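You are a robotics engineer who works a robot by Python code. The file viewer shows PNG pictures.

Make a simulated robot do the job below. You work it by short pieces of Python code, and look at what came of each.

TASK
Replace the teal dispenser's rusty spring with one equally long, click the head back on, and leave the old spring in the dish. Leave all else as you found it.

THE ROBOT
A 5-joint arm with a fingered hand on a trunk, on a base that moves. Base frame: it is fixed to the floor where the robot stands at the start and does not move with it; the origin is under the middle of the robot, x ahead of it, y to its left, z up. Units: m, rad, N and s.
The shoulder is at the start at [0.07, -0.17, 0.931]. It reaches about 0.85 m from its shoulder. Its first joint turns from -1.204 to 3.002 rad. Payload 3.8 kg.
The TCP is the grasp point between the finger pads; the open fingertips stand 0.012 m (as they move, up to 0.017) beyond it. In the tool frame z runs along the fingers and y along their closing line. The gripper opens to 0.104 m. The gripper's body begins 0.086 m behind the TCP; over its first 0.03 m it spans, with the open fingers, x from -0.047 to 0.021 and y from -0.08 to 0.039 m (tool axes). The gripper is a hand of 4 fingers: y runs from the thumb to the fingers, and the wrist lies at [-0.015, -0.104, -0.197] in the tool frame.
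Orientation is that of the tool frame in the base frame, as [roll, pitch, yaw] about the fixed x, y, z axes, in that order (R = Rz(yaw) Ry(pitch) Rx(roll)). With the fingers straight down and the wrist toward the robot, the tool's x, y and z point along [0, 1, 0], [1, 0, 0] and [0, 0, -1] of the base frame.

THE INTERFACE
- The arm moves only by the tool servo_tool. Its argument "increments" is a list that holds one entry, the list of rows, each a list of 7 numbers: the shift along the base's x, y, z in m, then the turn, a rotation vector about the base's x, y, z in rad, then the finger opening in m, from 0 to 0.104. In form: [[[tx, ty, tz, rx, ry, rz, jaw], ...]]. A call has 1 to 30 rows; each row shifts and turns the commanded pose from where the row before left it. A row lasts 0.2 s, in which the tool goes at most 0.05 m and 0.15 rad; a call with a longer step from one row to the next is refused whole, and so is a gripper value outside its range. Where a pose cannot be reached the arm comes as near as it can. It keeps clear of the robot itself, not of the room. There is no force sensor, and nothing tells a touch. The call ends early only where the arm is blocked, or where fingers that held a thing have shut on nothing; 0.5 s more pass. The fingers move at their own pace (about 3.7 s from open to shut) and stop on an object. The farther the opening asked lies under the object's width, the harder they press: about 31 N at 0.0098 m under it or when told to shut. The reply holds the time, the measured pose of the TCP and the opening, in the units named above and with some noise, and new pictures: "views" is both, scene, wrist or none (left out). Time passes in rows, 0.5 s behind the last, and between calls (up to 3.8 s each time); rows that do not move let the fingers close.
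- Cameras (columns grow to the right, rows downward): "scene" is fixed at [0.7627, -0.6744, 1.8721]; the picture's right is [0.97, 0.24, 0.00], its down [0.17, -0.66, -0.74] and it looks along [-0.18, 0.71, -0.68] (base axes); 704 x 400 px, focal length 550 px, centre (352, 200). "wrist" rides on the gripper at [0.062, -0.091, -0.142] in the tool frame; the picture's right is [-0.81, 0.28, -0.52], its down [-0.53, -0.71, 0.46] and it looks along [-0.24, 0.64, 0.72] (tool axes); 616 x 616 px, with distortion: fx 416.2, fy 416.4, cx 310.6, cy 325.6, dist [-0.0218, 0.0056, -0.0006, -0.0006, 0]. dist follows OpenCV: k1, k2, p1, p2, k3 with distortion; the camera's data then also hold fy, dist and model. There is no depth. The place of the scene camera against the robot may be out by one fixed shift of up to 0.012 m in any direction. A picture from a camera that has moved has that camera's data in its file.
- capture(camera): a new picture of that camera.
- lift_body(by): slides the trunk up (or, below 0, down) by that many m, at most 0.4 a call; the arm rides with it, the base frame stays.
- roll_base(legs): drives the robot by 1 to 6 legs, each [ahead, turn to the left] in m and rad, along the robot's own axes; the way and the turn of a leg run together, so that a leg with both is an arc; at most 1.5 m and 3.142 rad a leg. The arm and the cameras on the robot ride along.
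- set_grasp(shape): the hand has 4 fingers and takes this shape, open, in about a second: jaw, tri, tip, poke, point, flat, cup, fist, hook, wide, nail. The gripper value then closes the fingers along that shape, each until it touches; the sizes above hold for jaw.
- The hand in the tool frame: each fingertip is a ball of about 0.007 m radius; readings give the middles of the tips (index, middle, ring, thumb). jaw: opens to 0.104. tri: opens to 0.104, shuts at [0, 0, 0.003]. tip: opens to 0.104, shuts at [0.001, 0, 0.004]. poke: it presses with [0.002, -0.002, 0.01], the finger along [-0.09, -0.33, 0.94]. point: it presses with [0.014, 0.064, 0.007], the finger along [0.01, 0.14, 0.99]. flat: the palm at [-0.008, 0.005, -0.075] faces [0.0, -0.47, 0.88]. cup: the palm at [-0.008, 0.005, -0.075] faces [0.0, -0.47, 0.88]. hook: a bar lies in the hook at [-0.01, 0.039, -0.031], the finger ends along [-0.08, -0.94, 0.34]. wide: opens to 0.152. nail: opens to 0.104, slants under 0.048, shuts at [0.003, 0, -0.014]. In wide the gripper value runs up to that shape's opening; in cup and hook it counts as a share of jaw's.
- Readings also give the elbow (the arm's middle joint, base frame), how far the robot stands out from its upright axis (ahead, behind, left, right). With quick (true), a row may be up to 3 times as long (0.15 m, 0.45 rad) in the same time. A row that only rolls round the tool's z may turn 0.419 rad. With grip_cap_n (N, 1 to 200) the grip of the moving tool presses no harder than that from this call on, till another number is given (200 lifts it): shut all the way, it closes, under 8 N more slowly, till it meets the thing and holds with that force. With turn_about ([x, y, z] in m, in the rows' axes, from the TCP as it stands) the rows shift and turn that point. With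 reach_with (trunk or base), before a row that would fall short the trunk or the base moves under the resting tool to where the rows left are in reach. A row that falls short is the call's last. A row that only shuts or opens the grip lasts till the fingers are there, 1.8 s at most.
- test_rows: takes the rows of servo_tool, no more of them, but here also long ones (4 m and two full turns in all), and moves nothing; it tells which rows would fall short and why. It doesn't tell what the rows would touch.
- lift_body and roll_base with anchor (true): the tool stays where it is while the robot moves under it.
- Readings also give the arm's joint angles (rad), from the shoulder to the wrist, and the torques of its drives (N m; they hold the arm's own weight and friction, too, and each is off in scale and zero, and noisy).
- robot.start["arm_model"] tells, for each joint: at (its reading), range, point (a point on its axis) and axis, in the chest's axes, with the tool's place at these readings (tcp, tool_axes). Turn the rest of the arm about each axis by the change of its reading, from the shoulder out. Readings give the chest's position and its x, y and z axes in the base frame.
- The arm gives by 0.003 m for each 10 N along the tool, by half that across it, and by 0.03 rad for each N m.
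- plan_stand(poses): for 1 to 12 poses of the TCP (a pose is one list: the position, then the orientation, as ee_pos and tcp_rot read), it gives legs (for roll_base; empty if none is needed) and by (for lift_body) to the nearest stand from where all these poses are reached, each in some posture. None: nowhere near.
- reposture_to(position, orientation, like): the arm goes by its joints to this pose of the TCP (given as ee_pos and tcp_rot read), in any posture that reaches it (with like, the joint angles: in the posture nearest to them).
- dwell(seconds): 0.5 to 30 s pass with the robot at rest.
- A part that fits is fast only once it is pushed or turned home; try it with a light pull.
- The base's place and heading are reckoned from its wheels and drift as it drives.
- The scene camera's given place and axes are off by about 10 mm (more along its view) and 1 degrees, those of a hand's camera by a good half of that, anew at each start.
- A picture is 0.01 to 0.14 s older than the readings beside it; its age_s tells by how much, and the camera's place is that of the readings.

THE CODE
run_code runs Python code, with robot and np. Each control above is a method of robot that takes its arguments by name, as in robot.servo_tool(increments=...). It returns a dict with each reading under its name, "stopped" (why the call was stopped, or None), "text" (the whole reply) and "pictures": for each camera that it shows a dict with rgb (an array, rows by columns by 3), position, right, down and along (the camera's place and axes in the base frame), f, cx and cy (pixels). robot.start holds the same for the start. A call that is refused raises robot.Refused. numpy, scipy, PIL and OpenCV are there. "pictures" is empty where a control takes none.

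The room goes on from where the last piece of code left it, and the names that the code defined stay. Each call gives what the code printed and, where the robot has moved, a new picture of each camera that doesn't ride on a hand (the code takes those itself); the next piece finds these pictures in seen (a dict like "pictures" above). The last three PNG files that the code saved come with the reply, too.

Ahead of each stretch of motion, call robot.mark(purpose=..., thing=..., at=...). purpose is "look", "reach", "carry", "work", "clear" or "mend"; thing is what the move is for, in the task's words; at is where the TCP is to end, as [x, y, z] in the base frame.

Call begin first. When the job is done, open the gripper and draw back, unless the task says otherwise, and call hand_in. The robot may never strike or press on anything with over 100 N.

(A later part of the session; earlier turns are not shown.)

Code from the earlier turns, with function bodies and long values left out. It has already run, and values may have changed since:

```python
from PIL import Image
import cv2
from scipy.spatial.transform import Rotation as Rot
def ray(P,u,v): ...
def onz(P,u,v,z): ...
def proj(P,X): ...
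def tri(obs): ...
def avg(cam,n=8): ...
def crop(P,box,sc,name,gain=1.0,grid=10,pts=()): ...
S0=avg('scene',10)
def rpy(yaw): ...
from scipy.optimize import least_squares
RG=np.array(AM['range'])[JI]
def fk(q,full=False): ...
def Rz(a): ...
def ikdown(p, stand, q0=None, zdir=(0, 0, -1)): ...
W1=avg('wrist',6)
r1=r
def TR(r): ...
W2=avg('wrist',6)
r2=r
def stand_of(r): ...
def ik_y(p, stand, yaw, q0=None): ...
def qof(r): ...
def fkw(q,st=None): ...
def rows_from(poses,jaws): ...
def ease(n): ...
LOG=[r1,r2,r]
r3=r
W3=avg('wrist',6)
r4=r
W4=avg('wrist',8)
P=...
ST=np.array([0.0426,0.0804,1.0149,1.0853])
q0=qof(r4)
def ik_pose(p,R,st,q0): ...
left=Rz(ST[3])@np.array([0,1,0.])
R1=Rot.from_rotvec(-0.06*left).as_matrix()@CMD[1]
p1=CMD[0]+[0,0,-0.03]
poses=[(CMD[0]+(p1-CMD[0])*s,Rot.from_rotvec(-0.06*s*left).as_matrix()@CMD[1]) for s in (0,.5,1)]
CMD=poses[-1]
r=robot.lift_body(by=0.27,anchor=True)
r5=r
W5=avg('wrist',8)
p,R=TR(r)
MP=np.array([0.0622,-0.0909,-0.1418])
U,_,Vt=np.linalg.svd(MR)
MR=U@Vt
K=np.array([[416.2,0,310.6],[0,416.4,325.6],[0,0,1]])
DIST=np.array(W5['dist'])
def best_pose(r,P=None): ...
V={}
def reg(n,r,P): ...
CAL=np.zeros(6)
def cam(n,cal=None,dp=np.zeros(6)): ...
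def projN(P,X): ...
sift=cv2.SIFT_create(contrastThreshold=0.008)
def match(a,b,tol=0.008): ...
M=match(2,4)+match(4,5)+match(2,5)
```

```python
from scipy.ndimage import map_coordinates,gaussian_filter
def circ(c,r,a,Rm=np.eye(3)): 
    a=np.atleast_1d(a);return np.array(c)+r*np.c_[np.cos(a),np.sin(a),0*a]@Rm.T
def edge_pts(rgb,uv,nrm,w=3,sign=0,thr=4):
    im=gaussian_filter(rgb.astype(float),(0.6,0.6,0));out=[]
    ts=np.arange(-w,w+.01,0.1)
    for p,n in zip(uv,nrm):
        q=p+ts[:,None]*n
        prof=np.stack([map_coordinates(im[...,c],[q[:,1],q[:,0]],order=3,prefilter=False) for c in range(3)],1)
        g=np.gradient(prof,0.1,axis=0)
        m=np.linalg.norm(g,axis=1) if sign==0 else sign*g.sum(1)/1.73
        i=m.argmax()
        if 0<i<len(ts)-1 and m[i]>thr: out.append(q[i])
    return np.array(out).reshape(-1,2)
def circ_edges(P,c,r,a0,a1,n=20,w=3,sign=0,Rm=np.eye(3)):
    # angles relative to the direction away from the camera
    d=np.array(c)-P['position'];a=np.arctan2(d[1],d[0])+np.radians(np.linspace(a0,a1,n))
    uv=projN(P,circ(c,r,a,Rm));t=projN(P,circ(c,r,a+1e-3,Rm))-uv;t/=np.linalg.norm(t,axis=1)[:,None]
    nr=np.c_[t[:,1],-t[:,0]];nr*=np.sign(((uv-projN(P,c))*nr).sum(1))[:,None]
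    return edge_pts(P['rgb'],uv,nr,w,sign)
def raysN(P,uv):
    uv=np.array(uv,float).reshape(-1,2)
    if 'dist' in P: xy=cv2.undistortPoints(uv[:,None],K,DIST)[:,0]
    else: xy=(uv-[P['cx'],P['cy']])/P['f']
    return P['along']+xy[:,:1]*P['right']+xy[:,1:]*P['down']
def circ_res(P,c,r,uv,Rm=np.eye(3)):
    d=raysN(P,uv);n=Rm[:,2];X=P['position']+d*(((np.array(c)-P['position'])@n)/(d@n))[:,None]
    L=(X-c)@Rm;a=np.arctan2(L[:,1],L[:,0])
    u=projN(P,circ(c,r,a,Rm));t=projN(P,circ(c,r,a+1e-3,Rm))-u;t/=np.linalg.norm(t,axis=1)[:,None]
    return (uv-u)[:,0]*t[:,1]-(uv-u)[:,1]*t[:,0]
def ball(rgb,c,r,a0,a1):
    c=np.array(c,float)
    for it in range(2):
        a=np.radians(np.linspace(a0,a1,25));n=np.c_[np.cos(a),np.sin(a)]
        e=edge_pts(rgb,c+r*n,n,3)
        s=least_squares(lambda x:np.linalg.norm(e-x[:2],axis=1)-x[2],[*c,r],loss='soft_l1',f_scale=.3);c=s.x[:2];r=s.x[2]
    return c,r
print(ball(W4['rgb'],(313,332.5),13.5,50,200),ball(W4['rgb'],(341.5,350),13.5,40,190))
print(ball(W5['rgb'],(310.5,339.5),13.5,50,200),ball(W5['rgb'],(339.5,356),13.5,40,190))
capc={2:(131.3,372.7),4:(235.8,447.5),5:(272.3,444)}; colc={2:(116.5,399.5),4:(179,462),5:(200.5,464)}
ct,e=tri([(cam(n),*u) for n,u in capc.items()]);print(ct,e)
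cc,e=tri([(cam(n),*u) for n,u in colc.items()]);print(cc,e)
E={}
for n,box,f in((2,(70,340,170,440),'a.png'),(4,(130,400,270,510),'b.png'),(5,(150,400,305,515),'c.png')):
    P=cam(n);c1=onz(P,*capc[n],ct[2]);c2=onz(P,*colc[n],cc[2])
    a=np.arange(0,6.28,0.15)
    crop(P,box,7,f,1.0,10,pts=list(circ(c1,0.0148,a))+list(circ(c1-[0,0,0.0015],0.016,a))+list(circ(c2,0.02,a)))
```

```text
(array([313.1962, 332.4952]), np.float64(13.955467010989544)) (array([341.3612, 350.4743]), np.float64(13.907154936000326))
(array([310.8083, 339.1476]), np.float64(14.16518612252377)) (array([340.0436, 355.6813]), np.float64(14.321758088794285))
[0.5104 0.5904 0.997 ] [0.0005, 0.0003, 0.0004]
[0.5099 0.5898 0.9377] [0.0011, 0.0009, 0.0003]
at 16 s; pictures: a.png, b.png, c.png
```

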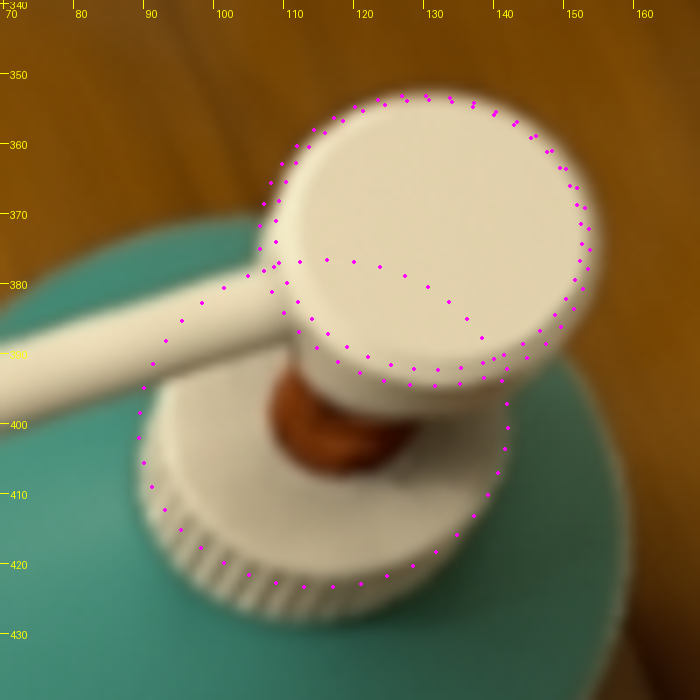

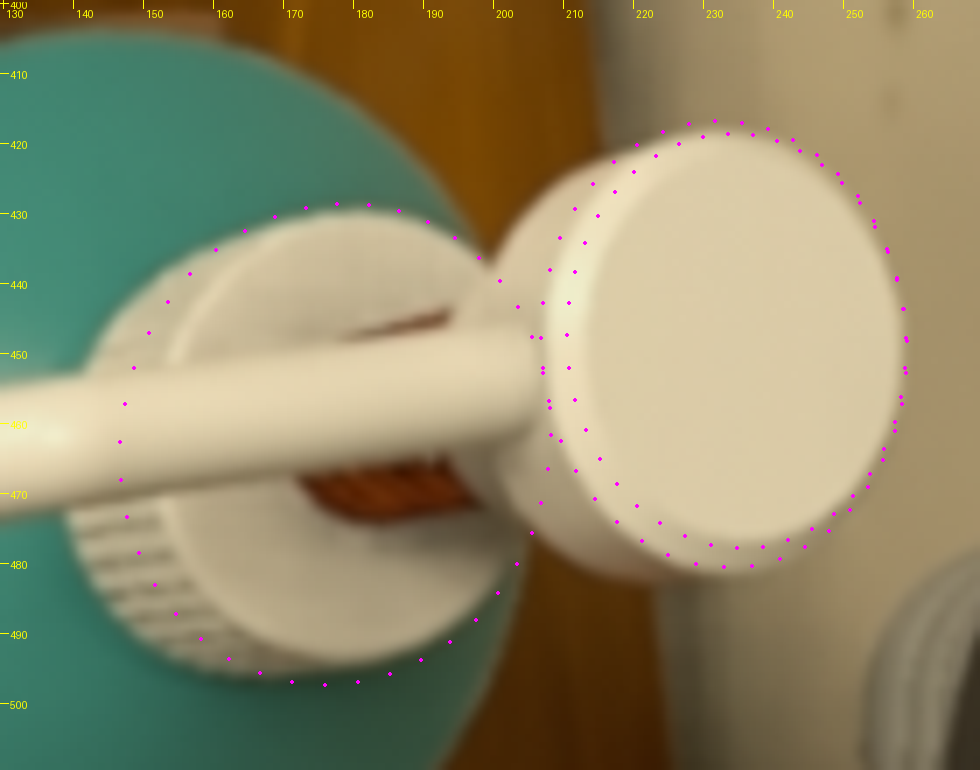

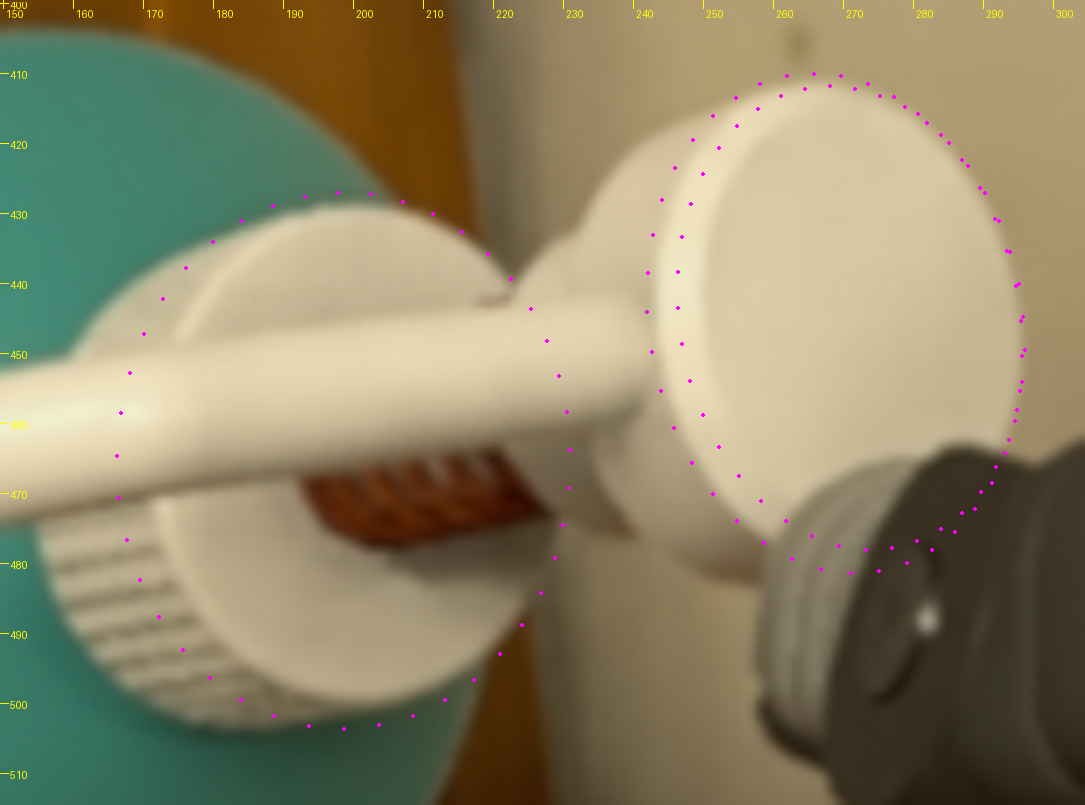

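```python
M=[m for m in M if m[1][0]<200 and m[3][0]<200]
print([(a,b,sum(1 for m in M if m[0]==a and m[2]==b)) for a,b in((2,4),(4,5),(2,5))])
def plane_match(a,b,z,poly,res=0.0012,win=25,minc=0.8):
    # poly: world xy polygon; dense patch matches on a level plane
    poly=np.array(poly);x0,y0=poly.min(0)-0.05;x1,y1=poly.max(0)+0.05
    gx,gy=np.meshgrid(np.arange(x0,x1,res),np.arange(y0,y1,res));X=np.c_[gx.ravel(),gy.ravel(),np.full(gx.size,z)]
    ims=[];ok=np.zeros(gx.shape,np.uint8);cv2.fillPoly(ok,[((poly-[x0,y0])/res).astype(np.int32)],1)
    for n in(a,b):
        uv=projN(cam(n),X).reshape(*gx.shape,2).astype(np.float32)
        c=cv2.remap(V[n]['rgb'],uv[...,0],uv[...,1],cv2.INTER_CUBIC).astype(np.float32)
        ok&=((c[...,0]>1.3*c[...,1])&(c[...,0]>45)).astype(np.uint8)
        g=np.log(c.sum(2)+10);ims.append((gaussian_filter(g,1)-gaussian_filter(g,5)).astype(np.float32))
    ok=cv2.erode(ok,np.ones((win+16,win+16),np.uint8));h=win//2;s=12;out=[]
    for i in range(h+s,gx.shape[0]-h-s,win*2//3):
        for j in range(h+s,gx.shape[1]-h-s,win*2//3):
            if not ok[i,j]: continue
            c=cv2.matchTemplate(ims[1][i-h-s:i+h+s+1,j-h-s:j+h+s+1],ims[0][i-h:i+h+1,j-h:j+h+1],cv2.TM_CCOEFF_NORMED)
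            k,l=np.unravel_index(c.argmax(),c.shape)
            if c[k,l]<minc or not(0<k<2*s and 0<l<2*s): continue
            g=np.array([c[k,l+1]-c[k,l-1],c[k+1,l]-c[k-1,l]])/2;xy=(c[k+1,l+1]+c[k-1,l-1]-c[k+1,l-1]-c[k-1,l+1])/4
            H=np.array([[c[k,l+1]+c[k,l-1]-2*c[k,l],xy],[xy,c[k+1,l]+c[k-1,l]-2*c[k,l]]])
            if np.linalg.eigvalsh(H).max()>-0.008: continue
            d=-np.linalg.solve(H,g)+[l-s,k-s]
            Xa=np.array([gx[i,j],gy[i,j],z]);Xb=Xa+[d[0]*res,d[1]*res,0]
            out.append((a,projN(cam(a),Xa)[0],b,projN(cam(b),Xb)[0],Xa))
    return out
TP=[(0.35,-0.13),(0.9,0.08),(0.54,0.87),(0.02,0.63)]
PM=plane_match(2,4,0.732,TP)+plane_match(2,5,0.732,TP)+plane_match(4,5,0.732,TP);print(len(PM))
# circle observations: (view,name,uv)
CO=[]
for n in(2,4,5):
    P=cam(n);c1=onz(P,*capc[n],ct[2])-[0,0,0.0017]
    CO.append((n,'cap',circ_edges(P,c1,0.016,-100 if n!=5 else -25,100,24,2.5,-1)))
    c2=onz(P,*colc[n],cc[2])
    for a0,a1 in ({2:[(-120,-85)],4:[(55,95),(-95,-50)],5:[(50,95),(-95,-50)]}[n]):
        CO.append((n,'col',circ_edges(P,c2,0.0185,a0,a1,8,3,-1)))
print([(c[0],c[1],len(c[2])) for c in CO])
FT=[(r4['fingertips'][0],(313.2,332.5)),(r4['fingertips'][1],(341.36,350.47)),(r5['fingertips'][0],(310.8,339.15)),(r5['fingertips'][1],(340.04,355.68))]
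def epi(A,B,ua,ub):
    da=raysN(A,ua);db=raysN(B,ub);da/=np.linalg.norm(da,axis=1)[:,None];db/=np.linalg.norm(db,axis=1)[:,None]
    t=B['position']-A['position'];n=np.cross(t,da);n/=np.linalg.norm(n,axis=1)[:,None]
    return 416*(n*db).sum(1)
def BA(views,MM,CO,geo0,geof,ftw=1.0,extra=None):
    grp={}
    for m in MM: grp.setdefault((m[0],m[2]),[]).append(m)
    grp={k:(np.array([m[1] for m in v]),np.array([m[3] for m in v])) for k,v in grp.items()}
    nv=len(views)
    def rob(e): return np.sign(e)*np.sqrt(4*np.log1p(e*e/4))
    def f(x):
        cal=x[:6];C={n:cam(n,cal,x[6+6*i:12+6*i]) for i,n in enumerate(views)};G=geof(x[6+6*nv:])
        res=[cal[:3]/0.004,cal[3:]/0.008,(x[6:6+6*nv].reshape(-1,6)/([0.0004]*3+[0.0008]*3)).ravel()]
        for (a,b),(ua,ub) in grp.items(): res.append(rob(epi(C[a],C[b],ua,ub)/0.4))
        for n,nm,uv in CO:
            if len(uv): res.append(rob(circ_res(C[n],*G[nm],uv)/0.4))
        Rc=MR@Rot.from_rotvec(cal[3:]).as_matrix();T=dict(position=MP+cal[:3],right=Rc[:,0],down=Rc[:,1],along=Rc[:,2],f=416.2,fy=416.4,cx=310.6,cy=325.6,dist=DIST)
        e=(projN(T,[a for a,b in FT])-[b for a,b in FT]);f.e=e;f.C=C
        res.append(ftw*e.ravel()/1.5)
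        if extra: res.append(extra(C,x[6+6*nv:],T))
        return np.concatenate(res)
    s=least_squares(f,np.r_[CAL,np.zeros(6*nv),geo0],x_scale=0.001);f(s.x)
    sd=np.sqrt(np.diag(np.linalg.pinv(s.jac.T@s.jac)))
    print('cal',s.x[:6],'sd',sd[:6]);print('geo',s.x[6+6*nv:],'sd',sd[6+6*nv:]);print('rms',np.sqrt(np.mean(s.fun**2)),'tips',f.e.mean(0))
    return s.x,f.C
gf=lambda g:dict(cap=(g[[0,1,2]],g[3]),col=(g[[0,1,4]],g[5]))
for w in(0,1): x,C=BA([2,4,5],M+PM,CO,[0.5104,0.5904,0.995,0.016,0.9377,0.0185],gf,w)
print(np.percentile([tri([(C[m[0]],*m[1]),(C[m[2]],*m[3])])[0][2] for m in PM if m[0]==2],[10,30,50,70,90]))
```

```text
[(2, 4, 33), (4, 5, 115), (2, 5, 24)]
91
[(2, 'cap', 24), (2, 'col', 8), (4, 'cap', 22), (4, 'col', 8), (4, 'col', 8), (5, 'cap', 24), (5, 'col', 8), (5, 'col', 8)]
cal [-0.0055  0.0045 -0.0046 -0.0028 -0.0038  0.0098] sd [0.0016 0.0027 0.0032 0.0034 0.0023 0.0035]
geo [0.5171 0.5947 0.9968 0.0154 0.9364 0.0193] sd [0.0016 0.0029 0.003  0.0001 0.003  0.0001]
rms 0.9898838894995539 tips [-9.1136  2.7045]
cal [-0.0035  0.0045  0.0006 -0.003  -0.0031  0.0091] sd [0.0008 0.0017 0.0019 0.0032 0.0021 0.0033]
geo [0.5157 0.5947 0.9925 0.0154 0.9325 0.0192] sd [0.0014 0.0014 0.0018 0.0001 0.0019 0.0001]
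rms 1.001812700090393 tips [-0.3423  0.1223]
[0.7238 0.7246 0.7251 0.7254 0.7257]
at 16 s; pictures: none, as the robot has not moved
```

```python
CAL=x[:6].copy();AXY=x[24:26].copy()
a=np.arange(0,6.28,0.12)
def cs(xy,l): return [p for z,r in l for p in circ([xy[0],xy[1],z],r,a)]
L=[(0.9925,0.0155),(0.980,0.0155),(0.958,0.011),(0.9335,0.009)]
crop(C[5],(150,400,305,515),7,'a.png',1.0,10,pts=cs(AXY,L))
crop(C[4],(130,400,270,510),7,'b.png',1.0,10,pts=cs(AXY,L))
print(projN(S0,[[*AXY,0.994],[*AXY,0.9335],[*AXY,0.958]]))
```

```text
[[377.0495 120.0028]
 [376.4038 137.518 ]
 [376.6612 130.535 ]]
at 16 s; pictures: a.png, b.png
```

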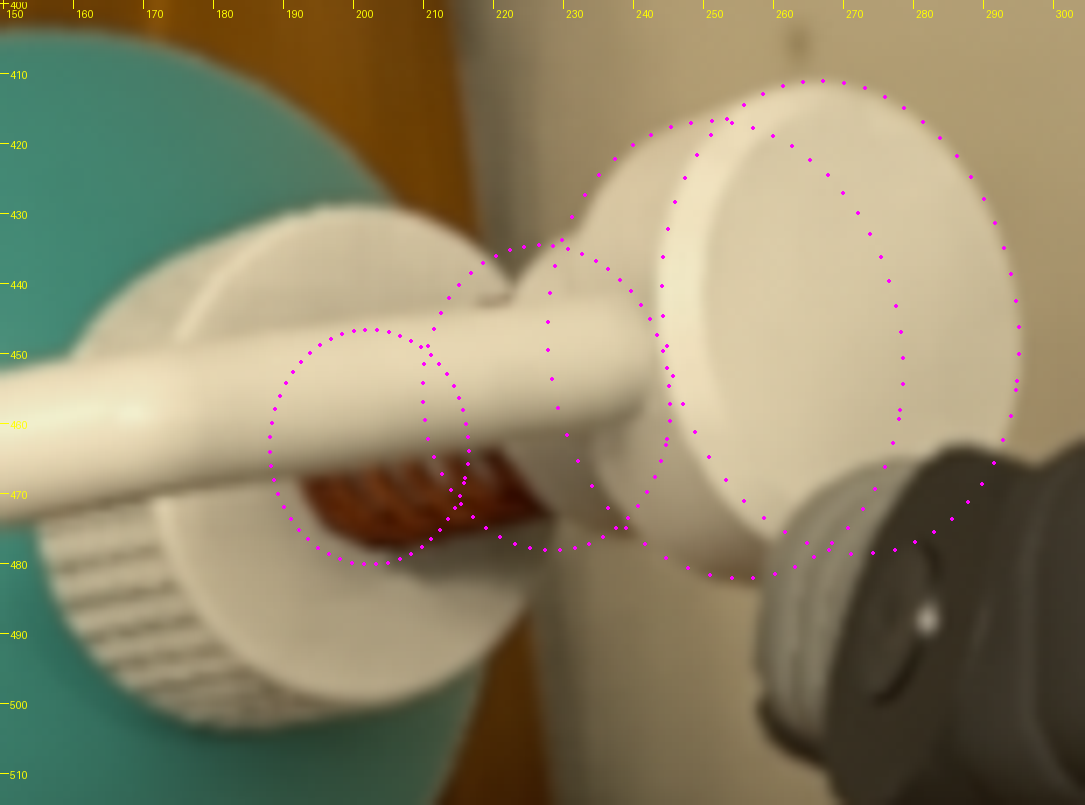

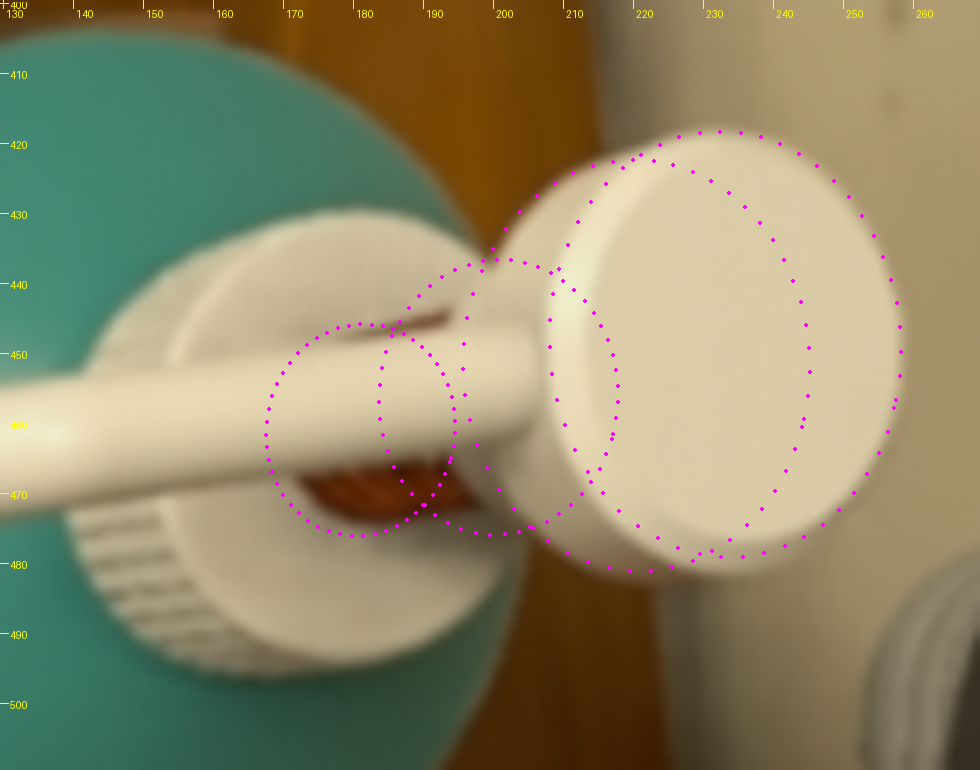

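```python
def upd(r,P=None):
    global ST,LAST,CUR
    LAST=r;LOG.append(r)
    ST=np.array([0.0426,0.0805,0.5*(0.5472-r['trunk travel left (down, up)'][0]+r['chest position'][2]),1.0853])
    CUR=best_pose(r,P)[:2]
def brief(r):
    print({k:r[k] for k in('time_s','ee_pos','tcp_rot','grip_width','fingertips','joint angles','joint torques','stopped')},r['chest position'][2])
    for l in r['text'].split('\n'):
        if l.split(':')[0] not in('time_s','ee_pos','tcp_rot','grip_width','shape','fingertips','joint angles','joint torques','elbow','trunk travel left (down, up)','robot x, y, heading','stands out','chest position','chest axes',"joints allow a turn about the tool's z of"): print('  !',l)
def run(rows,n=None,**kw):
    r=robot.servo_tool(increments=[rows],**kw);brief(r)
    P=None
    if n is not None:
        P=avg('wrist',6);reg(n,r,P)
    upd(r,P);return r
def slerp(R0,R1,s): return Rot.from_rotvec(s*Rot.from_matrix(R1@R0.T).as_rotvec()).as_matrix()@R0
def feas(p,R,q0):
    def f(q):
        a,Rr=fkw(q);return np.r_[20*(a-p),0.3*Rot.from_matrix(Rr@R.T).as_rotvec()]
    q=least_squares(f,q0).x
    if np.any(q<RG[:,0]+0.02) or np.any(q>RG[:,1]-0.02): print('LIMIT',q)
    return q,fkw(q)[1]
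def line(A,B,ss):
    out=[A];q=qof(LAST)
    for s in ss[1:]:
        p=A[0]+(B[0]-A[0])*s;q,R=feas(p,slerp(A[1],B[1],s),q);out.append((p,R))
    return out
upd(r5,W5)
G=np.array([*AXY,0.9868]);gt=np.array([0,0.0008,0.0035])
k=ik_y(G,ST,np.radians(74));pg=G-k['R']@gt;k=ik_y(pg,ST,np.radians(74));print(k,pg)
mid=(pg+[0,0,0.022],k['R'])
poses=line(CUR,mid,[0,.4,.8,1]);poses+=line(poses[-1],(pg,k['R']),[0,.45,.8,1])[1:]
rows=rows_from(poses,[0.056]*6);print(np.array(rows));t=robot.test_rows(increments=[rows]);print(t['text'])
if 'every row is in reach' in t['text']:
    robot.mark(purpose='reach',thing="the dispenser's head",at=list(map(float,pg)))
    r=run(rows,6);CMD=poses[-1]
    crop(cam(6),(160,300,400,530),4.5,'a.png',1.1,20,pts=cs(AXY,[(0.9925,0.0155),(0.9325,0.0192)]))
```

```text
{'q': array([ 1.1097,  0.0223,  1.448 , -1.8899, -0.2848]), 'err': np.float64(1.8038114403401631e-09), 'tilt': np.float64(10.580428012856126), 'R': array([[-0.9449,  0.2756,  0.1765],
       [ 0.271 ,  0.9613, -0.0506],
       [-0.1836, -0.    , -0.983 ]]), 'elbow': array([0.3798, 0.3402, 0.9667]), 'wrist': array([0.4654, 0.4996, 1.1868])} [0.5149 0.5941 0.9902]
[[ 0.0034 -0.0029 -0.0057 -0.0156  0.0263 -0.0321  0.056 ]
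 [ 0.0034 -0.0029 -0.0057 -0.0155  0.0263 -0.032   0.056 ]
 [ 0.0017 -0.0014 -0.0028 -0.0079  0.013  -0.0162  0.056 ]
 [ 0.      0.     -0.0099 -0.0001 -0.0002 -0.0002  0.056 ]
 [ 0.      0.     -0.0077 -0.0001 -0.0001 -0.0001  0.056 ]
 [ 0.      0.     -0.0044 -0.     -0.0001 -0.0001  0.056 ]]
every row is in reach
fingertips at the last pose, as now bent (base frame): [[0.517, 0.629, 0.985], [0.533, 0.624, 0.988], [0.526, 0.583, 1.05], [0.505, 0.559, 0.988]]
{'time_s': 17.6, 'ee_pos': [0.5153, 0.5934, 0.9896], 'tcp_rot': [3.137, 0.187, 2.863], 'grip_width': 0.0545, 'fingertips': [[0.0079, 0.0351, 0.004], [-0.0097, 0.0343, 0.0031], [-0.0247, -0.0068, -0.0563], [0.0001, -0.0356, 0.0033]], 'joint angles': [1.107, 0.023, 0.0, 1.454, 0.0, -1.888, -0.286], 'joint torques': [16.54, 0.5, -1.11, 4.65, -0.14, 0.97, 0.17], 'stopped': None} 1.0911
6 [0.515  0.5941 0.9902] [[0.0003, -0.0007, -0.0006], [0.0002, -0.0003, 0.0004], [-0.0005, 0.001, 0.0003]]
at 18 s; pictures: scene, a.png
```

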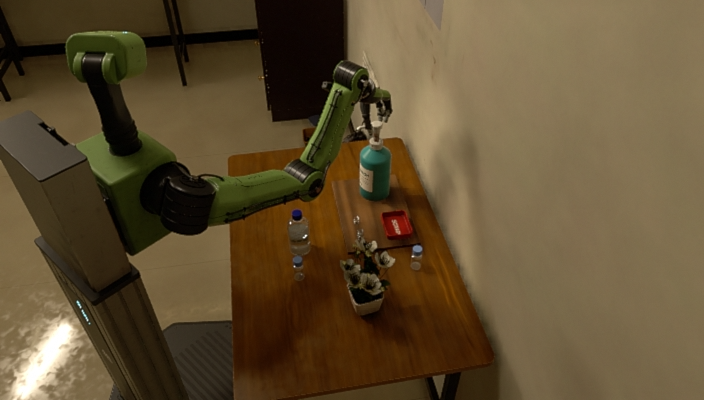

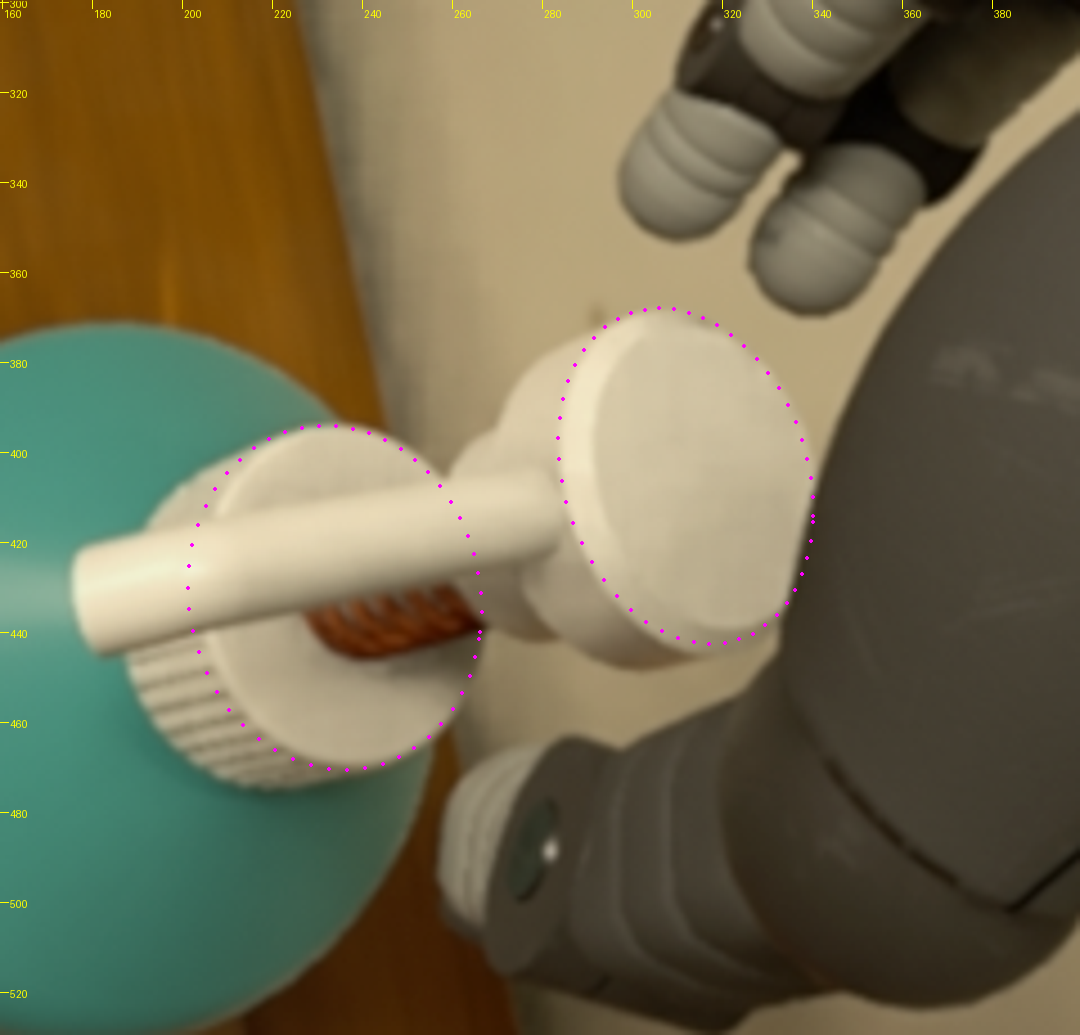

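```python
Z=lambda j:[0,0,0,0,0,0,j]
r=run([Z(0.018),Z(0.018)],7,grip_cap_n=25)
crop(cam(7),(160,300,400,530),4.5,'a.png',1.1,20,pts=cs(AXY,[(0.9925,0.0155),(0.9325,0.0192)])+[CUR[0]+CUR[1]@np.array(t) for t in r['fingertips']])
print([CUR[0]+CUR[1]@np.array(t) for t in r['fingertips']])
```

```text
{'time_s': 19.3, 'ee_pos': [0.5154, 0.593, 0.9893], 'tcp_rot': [3.137, 0.185, 2.861], 'grip_width': 0.0202, 'fingertips': [[0.0086, 0.0181, 0.0034], [-0.0091, 0.0167, 0.0048], [-0.0252, -0.006, -0.0624], [-0.0006, -0.021, 0.0033]], 'joint angles': [1.105, 0.024, 0.0, 1.454, 0.0, -1.888, -0.284], 'joint torques': [17.56, 0.11, -1.13, 4.76, -0.04, 1.0, 0.1], 'stopped': None} 1.0911
7 [0.5152 0.5937 0.9896] [[0.0002, -0.0007, -0.0003], [0.0004, -0.0002, -0.0002], [-0.0007, 0.0009, 0.0005]]
[array([0.5127, 0.6133, 0.9847]), array([0.5293, 0.607 , 0.9866]), array([0.5262, 0.5841, 1.0556]), array([0.5105, 0.5732, 0.9864])]
at 19 s; pictures: scene, a.png
```

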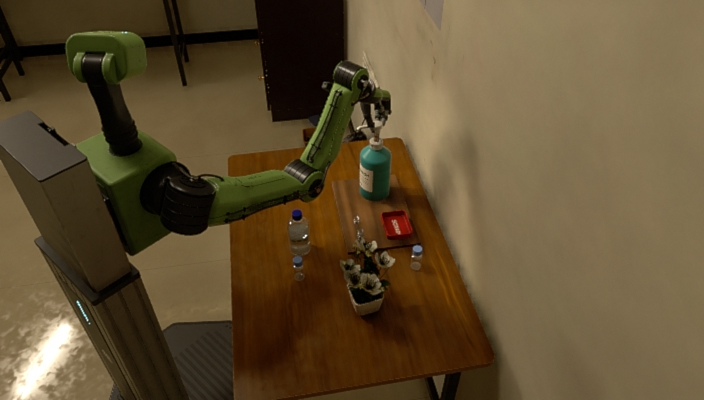

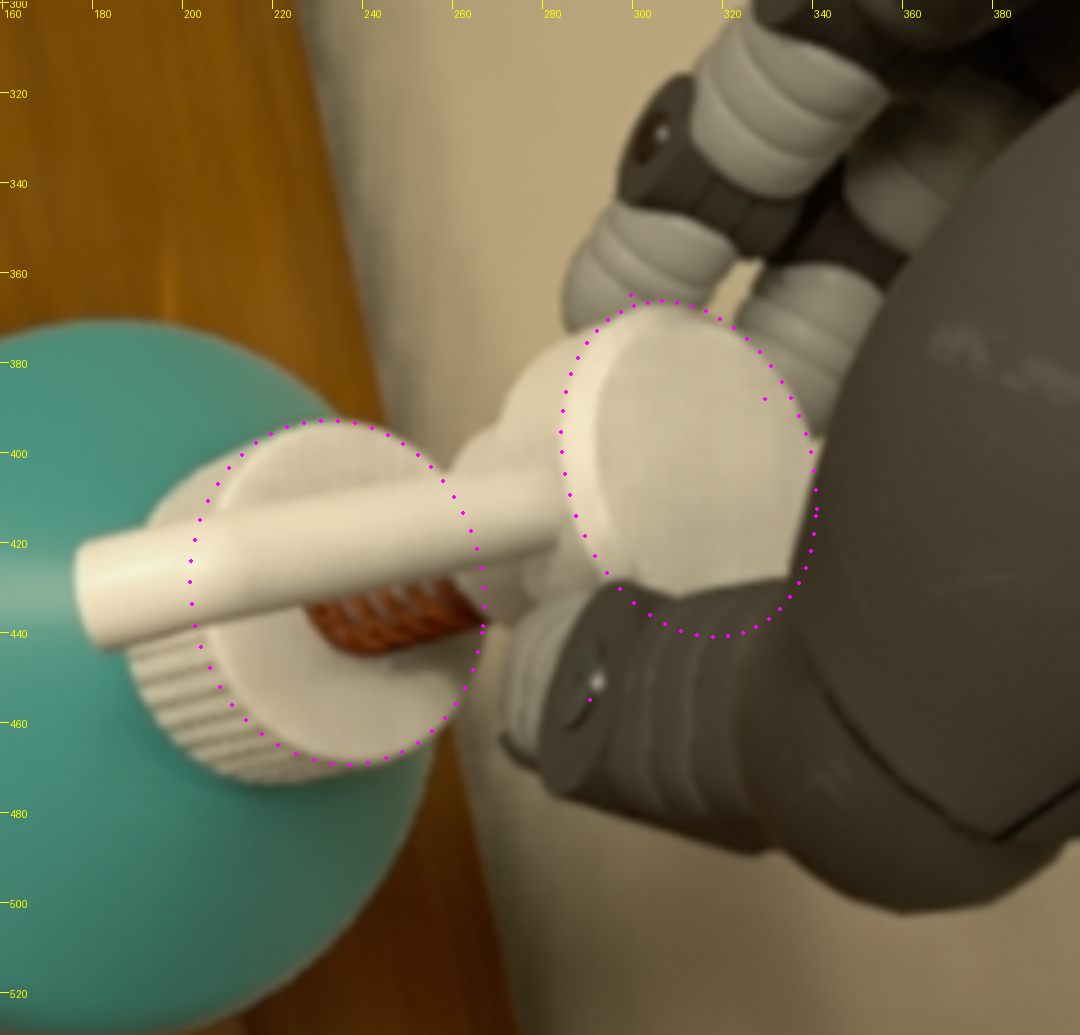

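```python
GRIP0=(CMD[0].copy(),CMD[1].copy())
tp=CMD[0]+[0,0,0.014]
robot.mark(purpose='work',thing="the dispenser's head",at=list(map(float,CMD[0]+[0,0,0.05])))
poses=line(CMD,(tp,CMD[1]),np.linspace(0,1,7))
r=run(rows_from(poses,[0.0]*6),8,grip_cap_n=25);CMD=poses[-1]
crop(cam(8),(140,300,400,540),4.2,'a.png',1.1,20,pts=cs(AXY,[(0.9925+0.014,0.0155),(0.9325,0.0192)]))
S=avg('scene',6);crop(S,(345,100,405,205),9,'b.png',1.4)
```

```text
{'time_s': 20.8, 'ee_pos': [0.5153, 0.5936, 1.003], 'tcp_rot': [3.137, 0.185, 2.863], 'grip_width': 0.0183, 'fingertips': [[0.0102, 0.0161, 0.0041], [-0.0082, 0.0173, 0.0039], [-0.0245, -0.0054, -0.0651], [-0.0011, -0.021, 0.0026]], 'joint angles': [1.14, 0.023, 0.0, 1.436, 0.0, -1.904, -0.286], 'joint torques': [17.38, 0.44, -1.16, 4.38, -0.1, 0.73, 0.14], 'stopped': None} 1.091
8 [0.515  0.5941 1.0037] [[0.0003, -0.0005, -0.0007], [0.0005, 0.0001, -0.0], [-0.0008, 0.0005, 0.0007]]
at 21 s; pictures: scene, a.png, b.png
```

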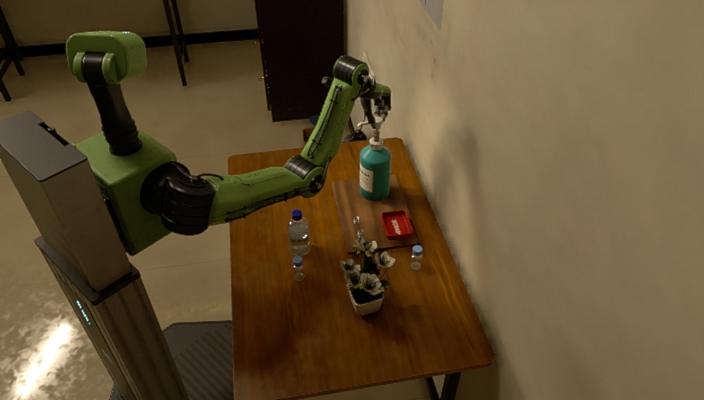

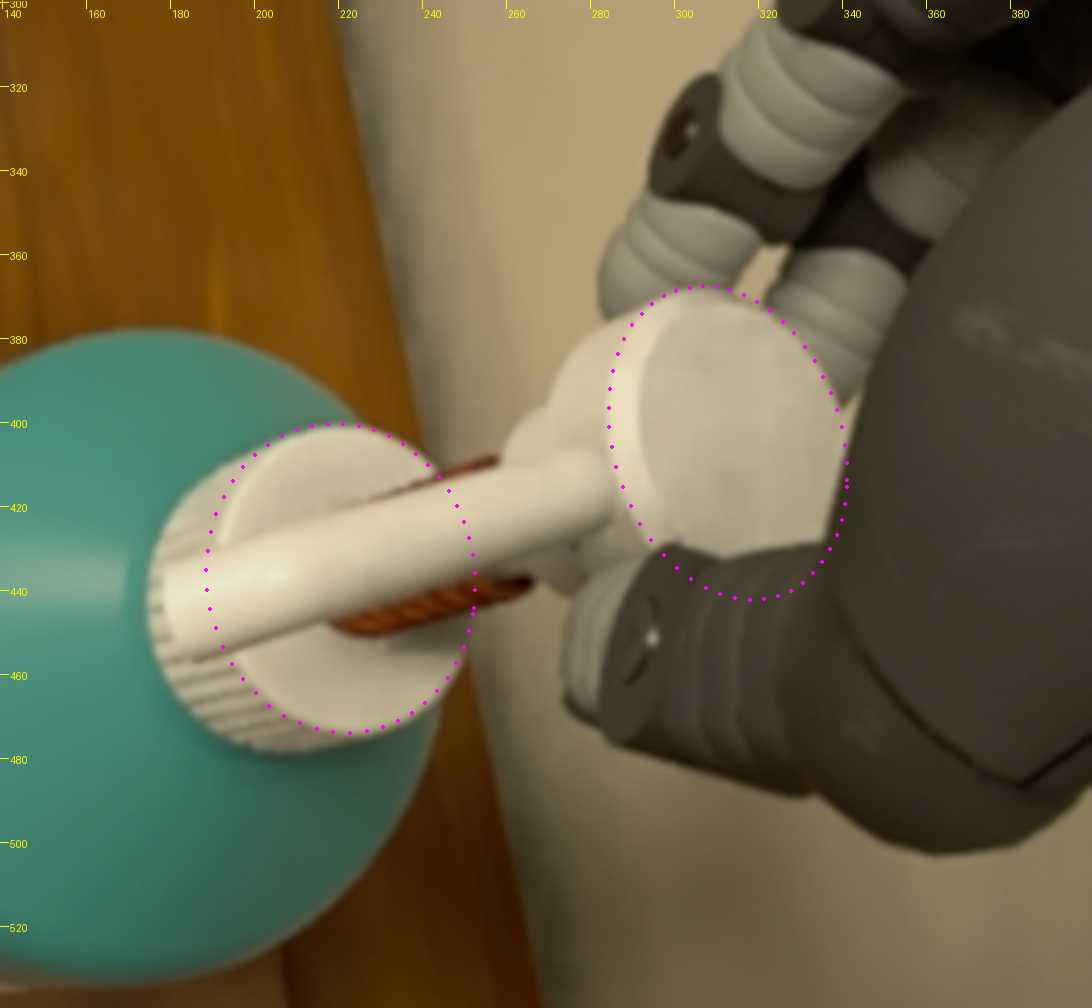

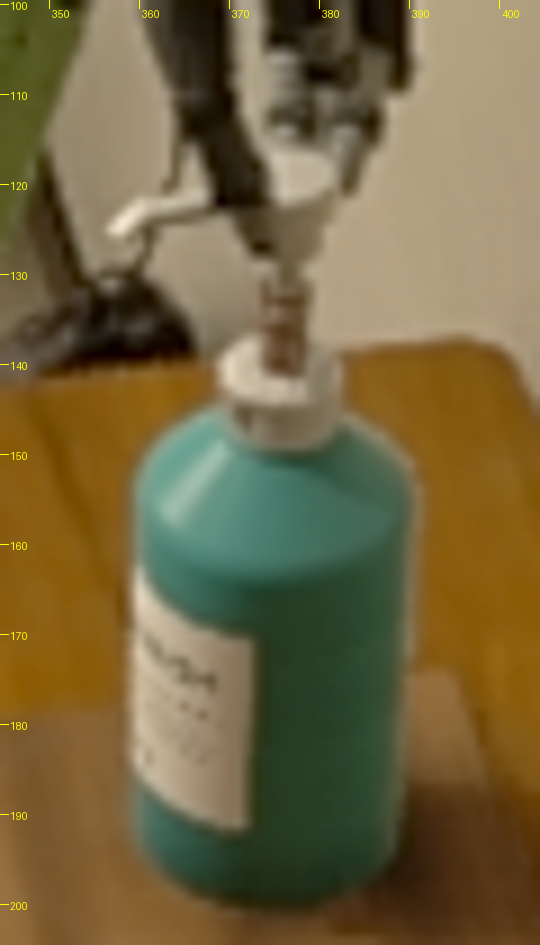

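```python
tp=CMD[0]+[0,0,0.026]
poses=line(CMD,(tp,CMD[1]),[0,.2,.5,.8,1])
r=run(rows_from(poses,[0.0]*4),9);CMD=poses[-1]
crop(cam(9),(140,340,360,500),5,'a.png',1.1,20,pts=cs(AXY,[(0.9925+0.04,0.0155),(0.9325,0.0192)]))
S=avg('scene',6);crop(S,(345,90,405,160),12,'b.png',1.4)
def sc(P):
    P=dict(P);P['cx']=P['cx']-0.9;P['cy']=P['cy']+3.1;return P
for n,(u,v,z) in dict(sp1=(355.5,222,.733),sp2=(359,238,.733),sp3=(367,246,.733),dish=(397,227,.735),b1=(347.5,252,.733),b2=(420,242,.733),b3=(395,174,.733),b4=(332,181,.733),bottle=(300,247,.725),vial=(299,276,.725),plant=(367,308,.725)).items(): print(n,onz(sc(S0),u,v,z))
print(onz(cam(2),233,601,.733),onz(cam(4),161,401,.733))
```

```text
{'time_s': 21.9, 'ee_pos': [0.5149, 0.5935, 1.0302], 'tcp_rot': [3.137, 0.185, 2.863], 'grip_width': 0.0187, 'fingertips': [[0.0102, 0.0161, 0.0041], [-0.0082, 0.0173, 0.0039], [-0.0245, -0.0054, -0.0651], [-0.0003, -0.0208, 0.0035]], 'joint angles': [1.206, 0.023, 0.0, 1.401, 0.0, -1.936, -0.288], 'joint torques': [17.1, -0.57, -1.04, 4.06, -0.1, 0.75, 0.13], 'stopped': None} 1.0911
9 [0.515  0.5933 1.0308] [[-0.0001, 0.0002, -0.0006], [0.0004, 0.0006, -0.0004], [-0.0002, -0.0007, 0.001]]
sp1 [0.4921 0.4538 0.733 ]
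sp2 [0.5174 0.3926 0.733 ]
sp3 [0.5467 0.3677 0.733 ]
dish [0.6152 0.4612 0.735 ]
b1 [0.4989 0.3321 0.733 ]
b2 [0.6896 0.4197 0.733 ]
b3 [0.5636 0.7017 0.733 ]
b4 [0.3742 0.6176 0.733 ]
bottle [0.3614 0.3247 0.725 ]
vial [0.3919 0.2226 0.725 ]
plant [0.5935 0.1642 0.725 ]
[0.685  0.4165 0.733 ] [0.5619 0.6978 0.733 ]
at 22 s; pictures: scene, a.png, b.png
```

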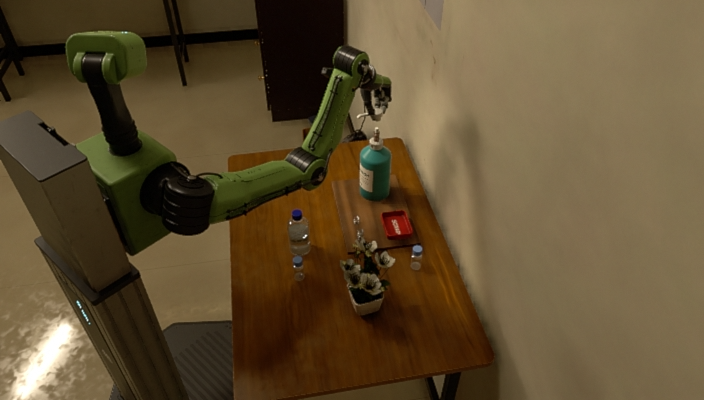

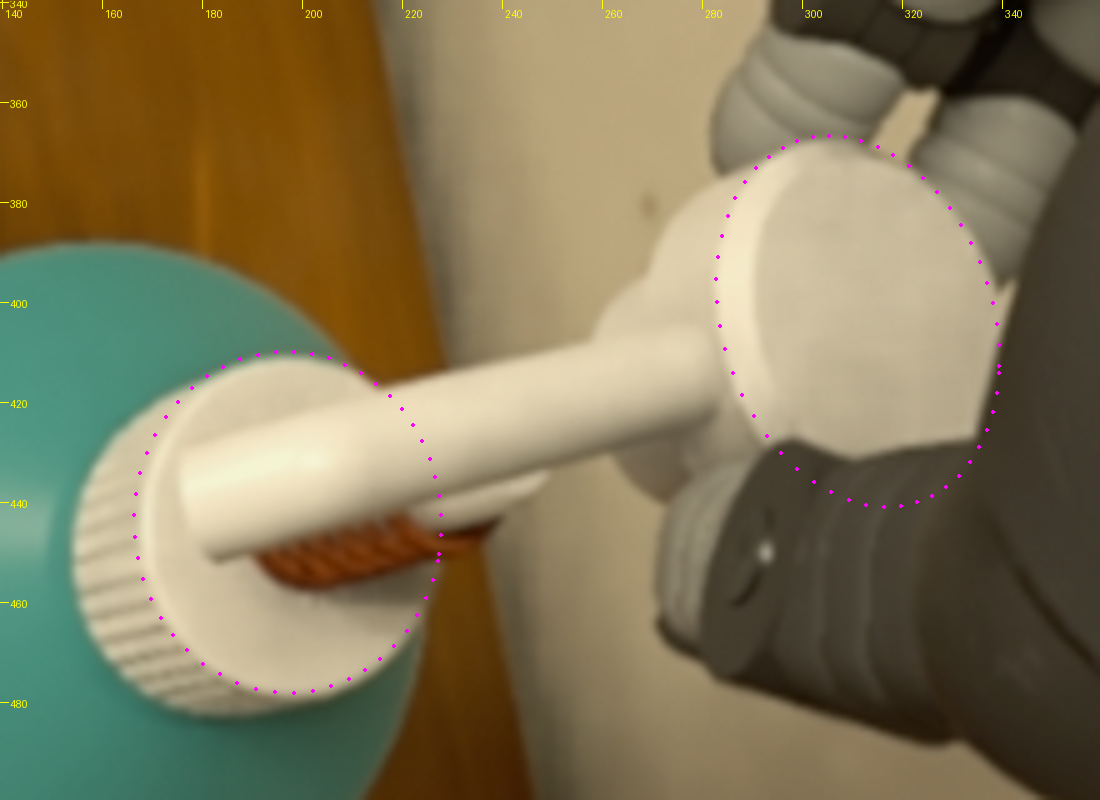

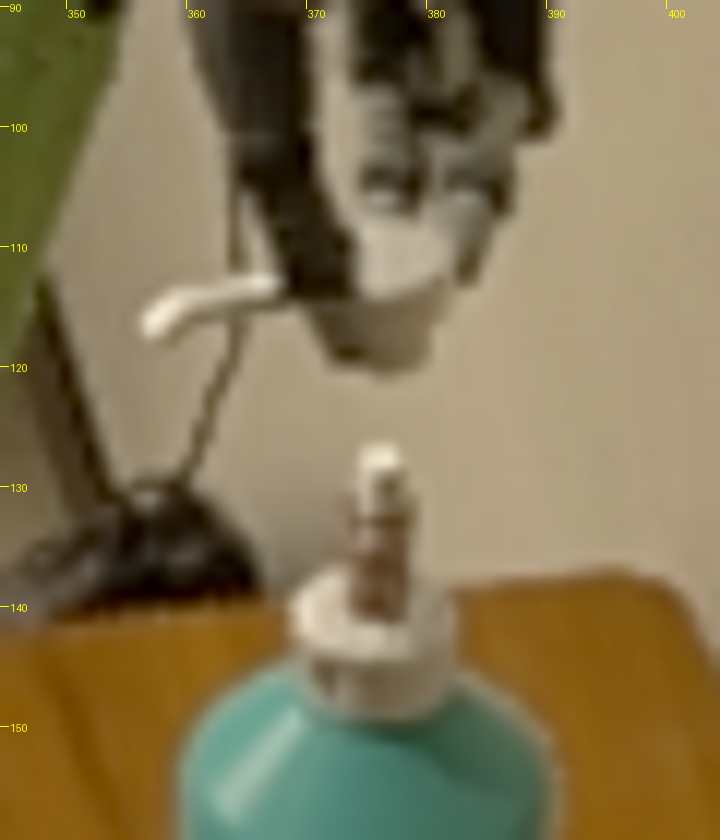

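```python
def ik_axis(X,pt,at,st=None,q0=None):
    # tool point pt at X, tool direction at straight down
    def f(q):
        a,R=fkw(q,st);return np.r_[a+R@pt-X,0.3*(R@at-[0,0,-1])]
    s=least_squares(f,q0 if q0 is not None else [0.5,0,1.3,-1.2,-0.2],bounds=(RG[:,0],RG[:,1]))
    st_=ST if st is None else st
    a,R=fkw(s.x,st);pts=fk(s.x,True)[2];H=Rz(st_[3])
    return dict(q=s.x,err=round(np.linalg.norm(s.fun),5),yaw=round(np.degrees(np.arctan2(R[1,1],R[0,1])),1),p=a,R=R,elbow=H@pts[2]+st_[:3],wrist=H@pts[3]+st_[:3])
HA=GRIP0[1].T@[0,0,-1.];HB=GRIP0[1].T@(np.array([*AXY,0.966])-GRIP0[0]);print(HA,HB)
st=np.r_[ST[:2],1.30,ST[3]]
SP=np.array([[0.490,0.451,.733],[0.515,0.390,.733],[0.544,0.364,.733]])
for xy in((0.39,0.49),(0.40,0.46),(0.45,0.49)):
  for z in(0.725,0.78,0.85):
    k=ik_axis(np.array([*xy,z]),HB,HA,st);V['t']=dict(rgb=None,p=k['p'],R=k['R'])
    print(xy,z,k['q'],k['err'],k['yaw'],k['elbow'],k['wrist'],cam('t')['position'],projN(cam('t'),SP).round().tolist())
```

```text
[0.1836 0.     0.983 ] [0.0038 0.0008 0.0239]
(0.39, 0.49) 0.725 [ 0.1025 -0.0932  1.4978 -0.9382 -0.4508] 0.0 83.2 [0.227  0.1346 0.9668] [0.3555 0.3881 0.9458] [0.296  0.4134 0.8772] [[422.0, 568.0], [452.0, 735.0], [491.0, 820.0]]
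(0.39, 0.49) 0.78 [ 0.1068 -0.1034  1.6854 -1.1316 -0.4672] 0.0 84.0 [0.2246 0.1375 0.9675] [0.357  0.3876 1.0008] [0.2971 0.412  0.9322] [[343.0, 567.0], [359.0, 708.0], [390.0, 779.0]]
(0.39, 0.49) 0.85 [ 0.1565 -0.1151  1.8755 -1.3733 -0.485 ] 0.0 85.2 [0.2288 0.1538 0.9716] [0.3591 0.3869 1.0708] [0.2988 0.4101 1.0022] [[271.0, 566.0], [275.0, 684.0], [300.0, 744.0]]
(0.4, 0.46) 0.725 [ 0.0337 -0.0536  1.5833 -0.9509 -0.3874] 0.0 79.9 [0.2281 0.108  0.9622] [0.3597 0.3603 0.9458] [0.3017 0.3889 0.8772] [[413.0, 490.0], [444.0, 633.0], [481.0, 703.0]]
(0.4, 0.46) 0.78 [ 0.0402 -0.0598  1.7692 -1.1437 -0.3973] 0.0 80.3 [0.2273 0.1109 0.9626] [0.3605 0.3599 1.0008] [0.3023 0.3881 0.9322] [[341.0, 499.0], [360.0, 621.0], [391.0, 682.0]]
(0.4, 0.46) 0.85 [ 0.0932 -0.0669  1.9607 -1.3889 -0.4084] 0.0 81.1 [0.2335 0.1278 0.9656] [0.3618 0.3594 1.0708] [0.3032 0.3869 1.0022] [[274.0, 508.0], [284.0, 611.0], [310.0, 663.0]]
(0.45, 0.49) 0.725 [ 0.1835  0.0055  1.4005 -0.916  -0.2921] 0.0 75.4 [0.2692 0.1429 0.9717] [0.402  0.3937 0.9458] [0.3465 0.4268 0.8772] [[347.0, 523.0], [384.0, 696.0], [432.0, 773.0]]
(0.45, 0.49) 0.78 [ 0.1844  0.0061  1.5926 -1.109  -0.2911] 0.0 75.4 [0.2695 0.1431 0.9718] [0.402  0.3937 1.0008] [0.3464 0.4269 0.9322] [[274.0, 527.0], [298.0, 669.0], [338.0, 732.0]]
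(0.45, 0.49) 0.85 [ 0.2294  0.0068  1.7838 -1.3453 -0.2901] 0.0 75.3 [0.2766 0.1559 0.9762] [0.4018 0.3938 1.0708] [0.3464 0.427  1.0022] [[210.0, 529.0], [226.0, 645.0], [259.0, 697.0]]
at 22 s; pictures: none, as the robot has not moved
```

```python
PARK=np.array([0.385,0.51])
robot.mark(purpose='carry',thing="the dispenser's head",at=[0.385,0.51,0.749])
r=robot.lift_body(by=0.21);brief(r);P=avg('wrist',6);reg(10,r,P);upd(r,P)
def path_axis(A,pts,pt,at):
    out=[A];q=qof(LAST)
    for X in pts:
        k=ik_axis(np.array(X),pt,at,None,np.clip(q,RG[:,0]+1e-3,RG[:,1]-1e-3));q=k['q']
        if k['err']>3e-4 or np.any(q<RG[:,0]+0.025) or np.any(q>RG[:,1]-0.025): print('BAD',X,k['q'],k['err'])
        out.append((k['p'],k['R']))
    return out
def bez(cps,ss):
    from math import comb
    n=len(cps)-1;return [sum(comb(n,i)*s**i*(1-s)**(n-i)*np.array(c,float) for i,c in enumerate(cps)) for s in ss]
def prof(n,a=0.3):
    t=(np.arange(n)+.5)/n;v=np.minimum(1,np.minimum(t,1-t)/a);return np.cumsum(v)/v.sum()
def curve(cps,step=0.04):
    d=np.array(bez(cps,np.linspace(0,1,300)));s=np.r_[0,np.cumsum(np.linalg.norm(np.diff(d,axis=0),axis=1))]
    n=max(3,int(np.ceil(s[-1]/step/0.7)));u=prof(n)*s[-1]
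    return np.stack([np.interp(u,s,d[:,i]) for i in range(3)],1)
def trun(rows,n=None,**kw):
    t=robot.test_rows(increments=[rows])
    if 'every row is in reach' not in t['text']: raise Exception(t['text'])
    return run(rows,n,**kw)
X0=CUR[0]+CUR[1]@HB
pts=curve([X0,[*PARK,1.08],[*PARK,0.95],[*PARK,0.80]],0.043)
poses=path_axis(CUR,pts,HB,HA);rows=rows_from(poses,[0]*len(pts));print(len(rows))
r=trun(rows,11);CMD=poses[-1];print(CMD[0])
Image.fromarray(V[11]['rgb']).save('a.png');Image.fromarray(V[10]['rgb']).save('b.png')
```

```text
{'time_s': 24.9, 'ee_pos': [0.5142, 0.5929, 1.239], 'tcp_rot': [3.137, 0.185, 2.863], 'grip_width': 0.0182, 'fingertips': [[0.0083, 0.0167, 0.0053], [-0.0093, 0.0164, 0.0039], [-0.0245, -0.0054, -0.0651], [0.0008, -0.0207, 0.0027]], 'joint angles': [1.201, 0.023, 0.0, 1.407, 0.0, -1.937, -0.286], 'joint torques': [17.67, -0.57, -0.87, 4.33, -0.11, 0.78, 0.09], 'stopped': None} 1.3033
10 [0.5144 0.5936 1.2393] [[-0.0002, -0.0007, -0.0003], [0.0006, -0.0003, 0.0007], [-0.0004, 0.001, -0.0005]]
BAD [0.4915 0.5789 1.1888] [ 1.0925 -0.003   1.5662 -1.9906 -0.303 ] 0.0
BAD [0.4741 0.5677 1.167 ] [ 1.0082 -0.0233  1.6699 -2.0071 -0.3208] 0.00224
BAD [0.4535 0.5543 1.1373] [ 0.8974 -0.0499  1.7844 -2.0071 -0.3505] 0.00496
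BAD [0.4341 0.5418 1.1032] [ 0.7854 -0.0777  1.888  -2.0071 -0.3893] 0.00092
16
{'time_s': 28.6, 'ee_pos': [0.3858, 0.5094, 0.8257], 'tcp_rot': [-3.139, 0.187, 3.082], 'grip_width': 0.0181, 'fingertips': [[0.0083, 0.0167, 0.0053], [-0.0088, 0.0175, 0.0041], [-0.0245, -0.0054, -0.0651], [-0.0013, -0.0207, 0.0027]], 'joint angles': [0.168, -0.127, 0.0, 1.672, 0.0, -1.189, -0.511], 'joint torques': [8.9, -1.96, -0.9, 6.88, -0.12, 0.73, 0.13], 'stopped': None} 1.3034
11 [0.3859 0.5094 0.8258] [[-0.0001, 0.0, -0.0001], [0.0001, -0.0, -0.0009], [-0.0001, 0.0, 0.001]]
[0.3843 0.5092 0.8242]
at 29 s; pictures: scene, a.png, b.png
```

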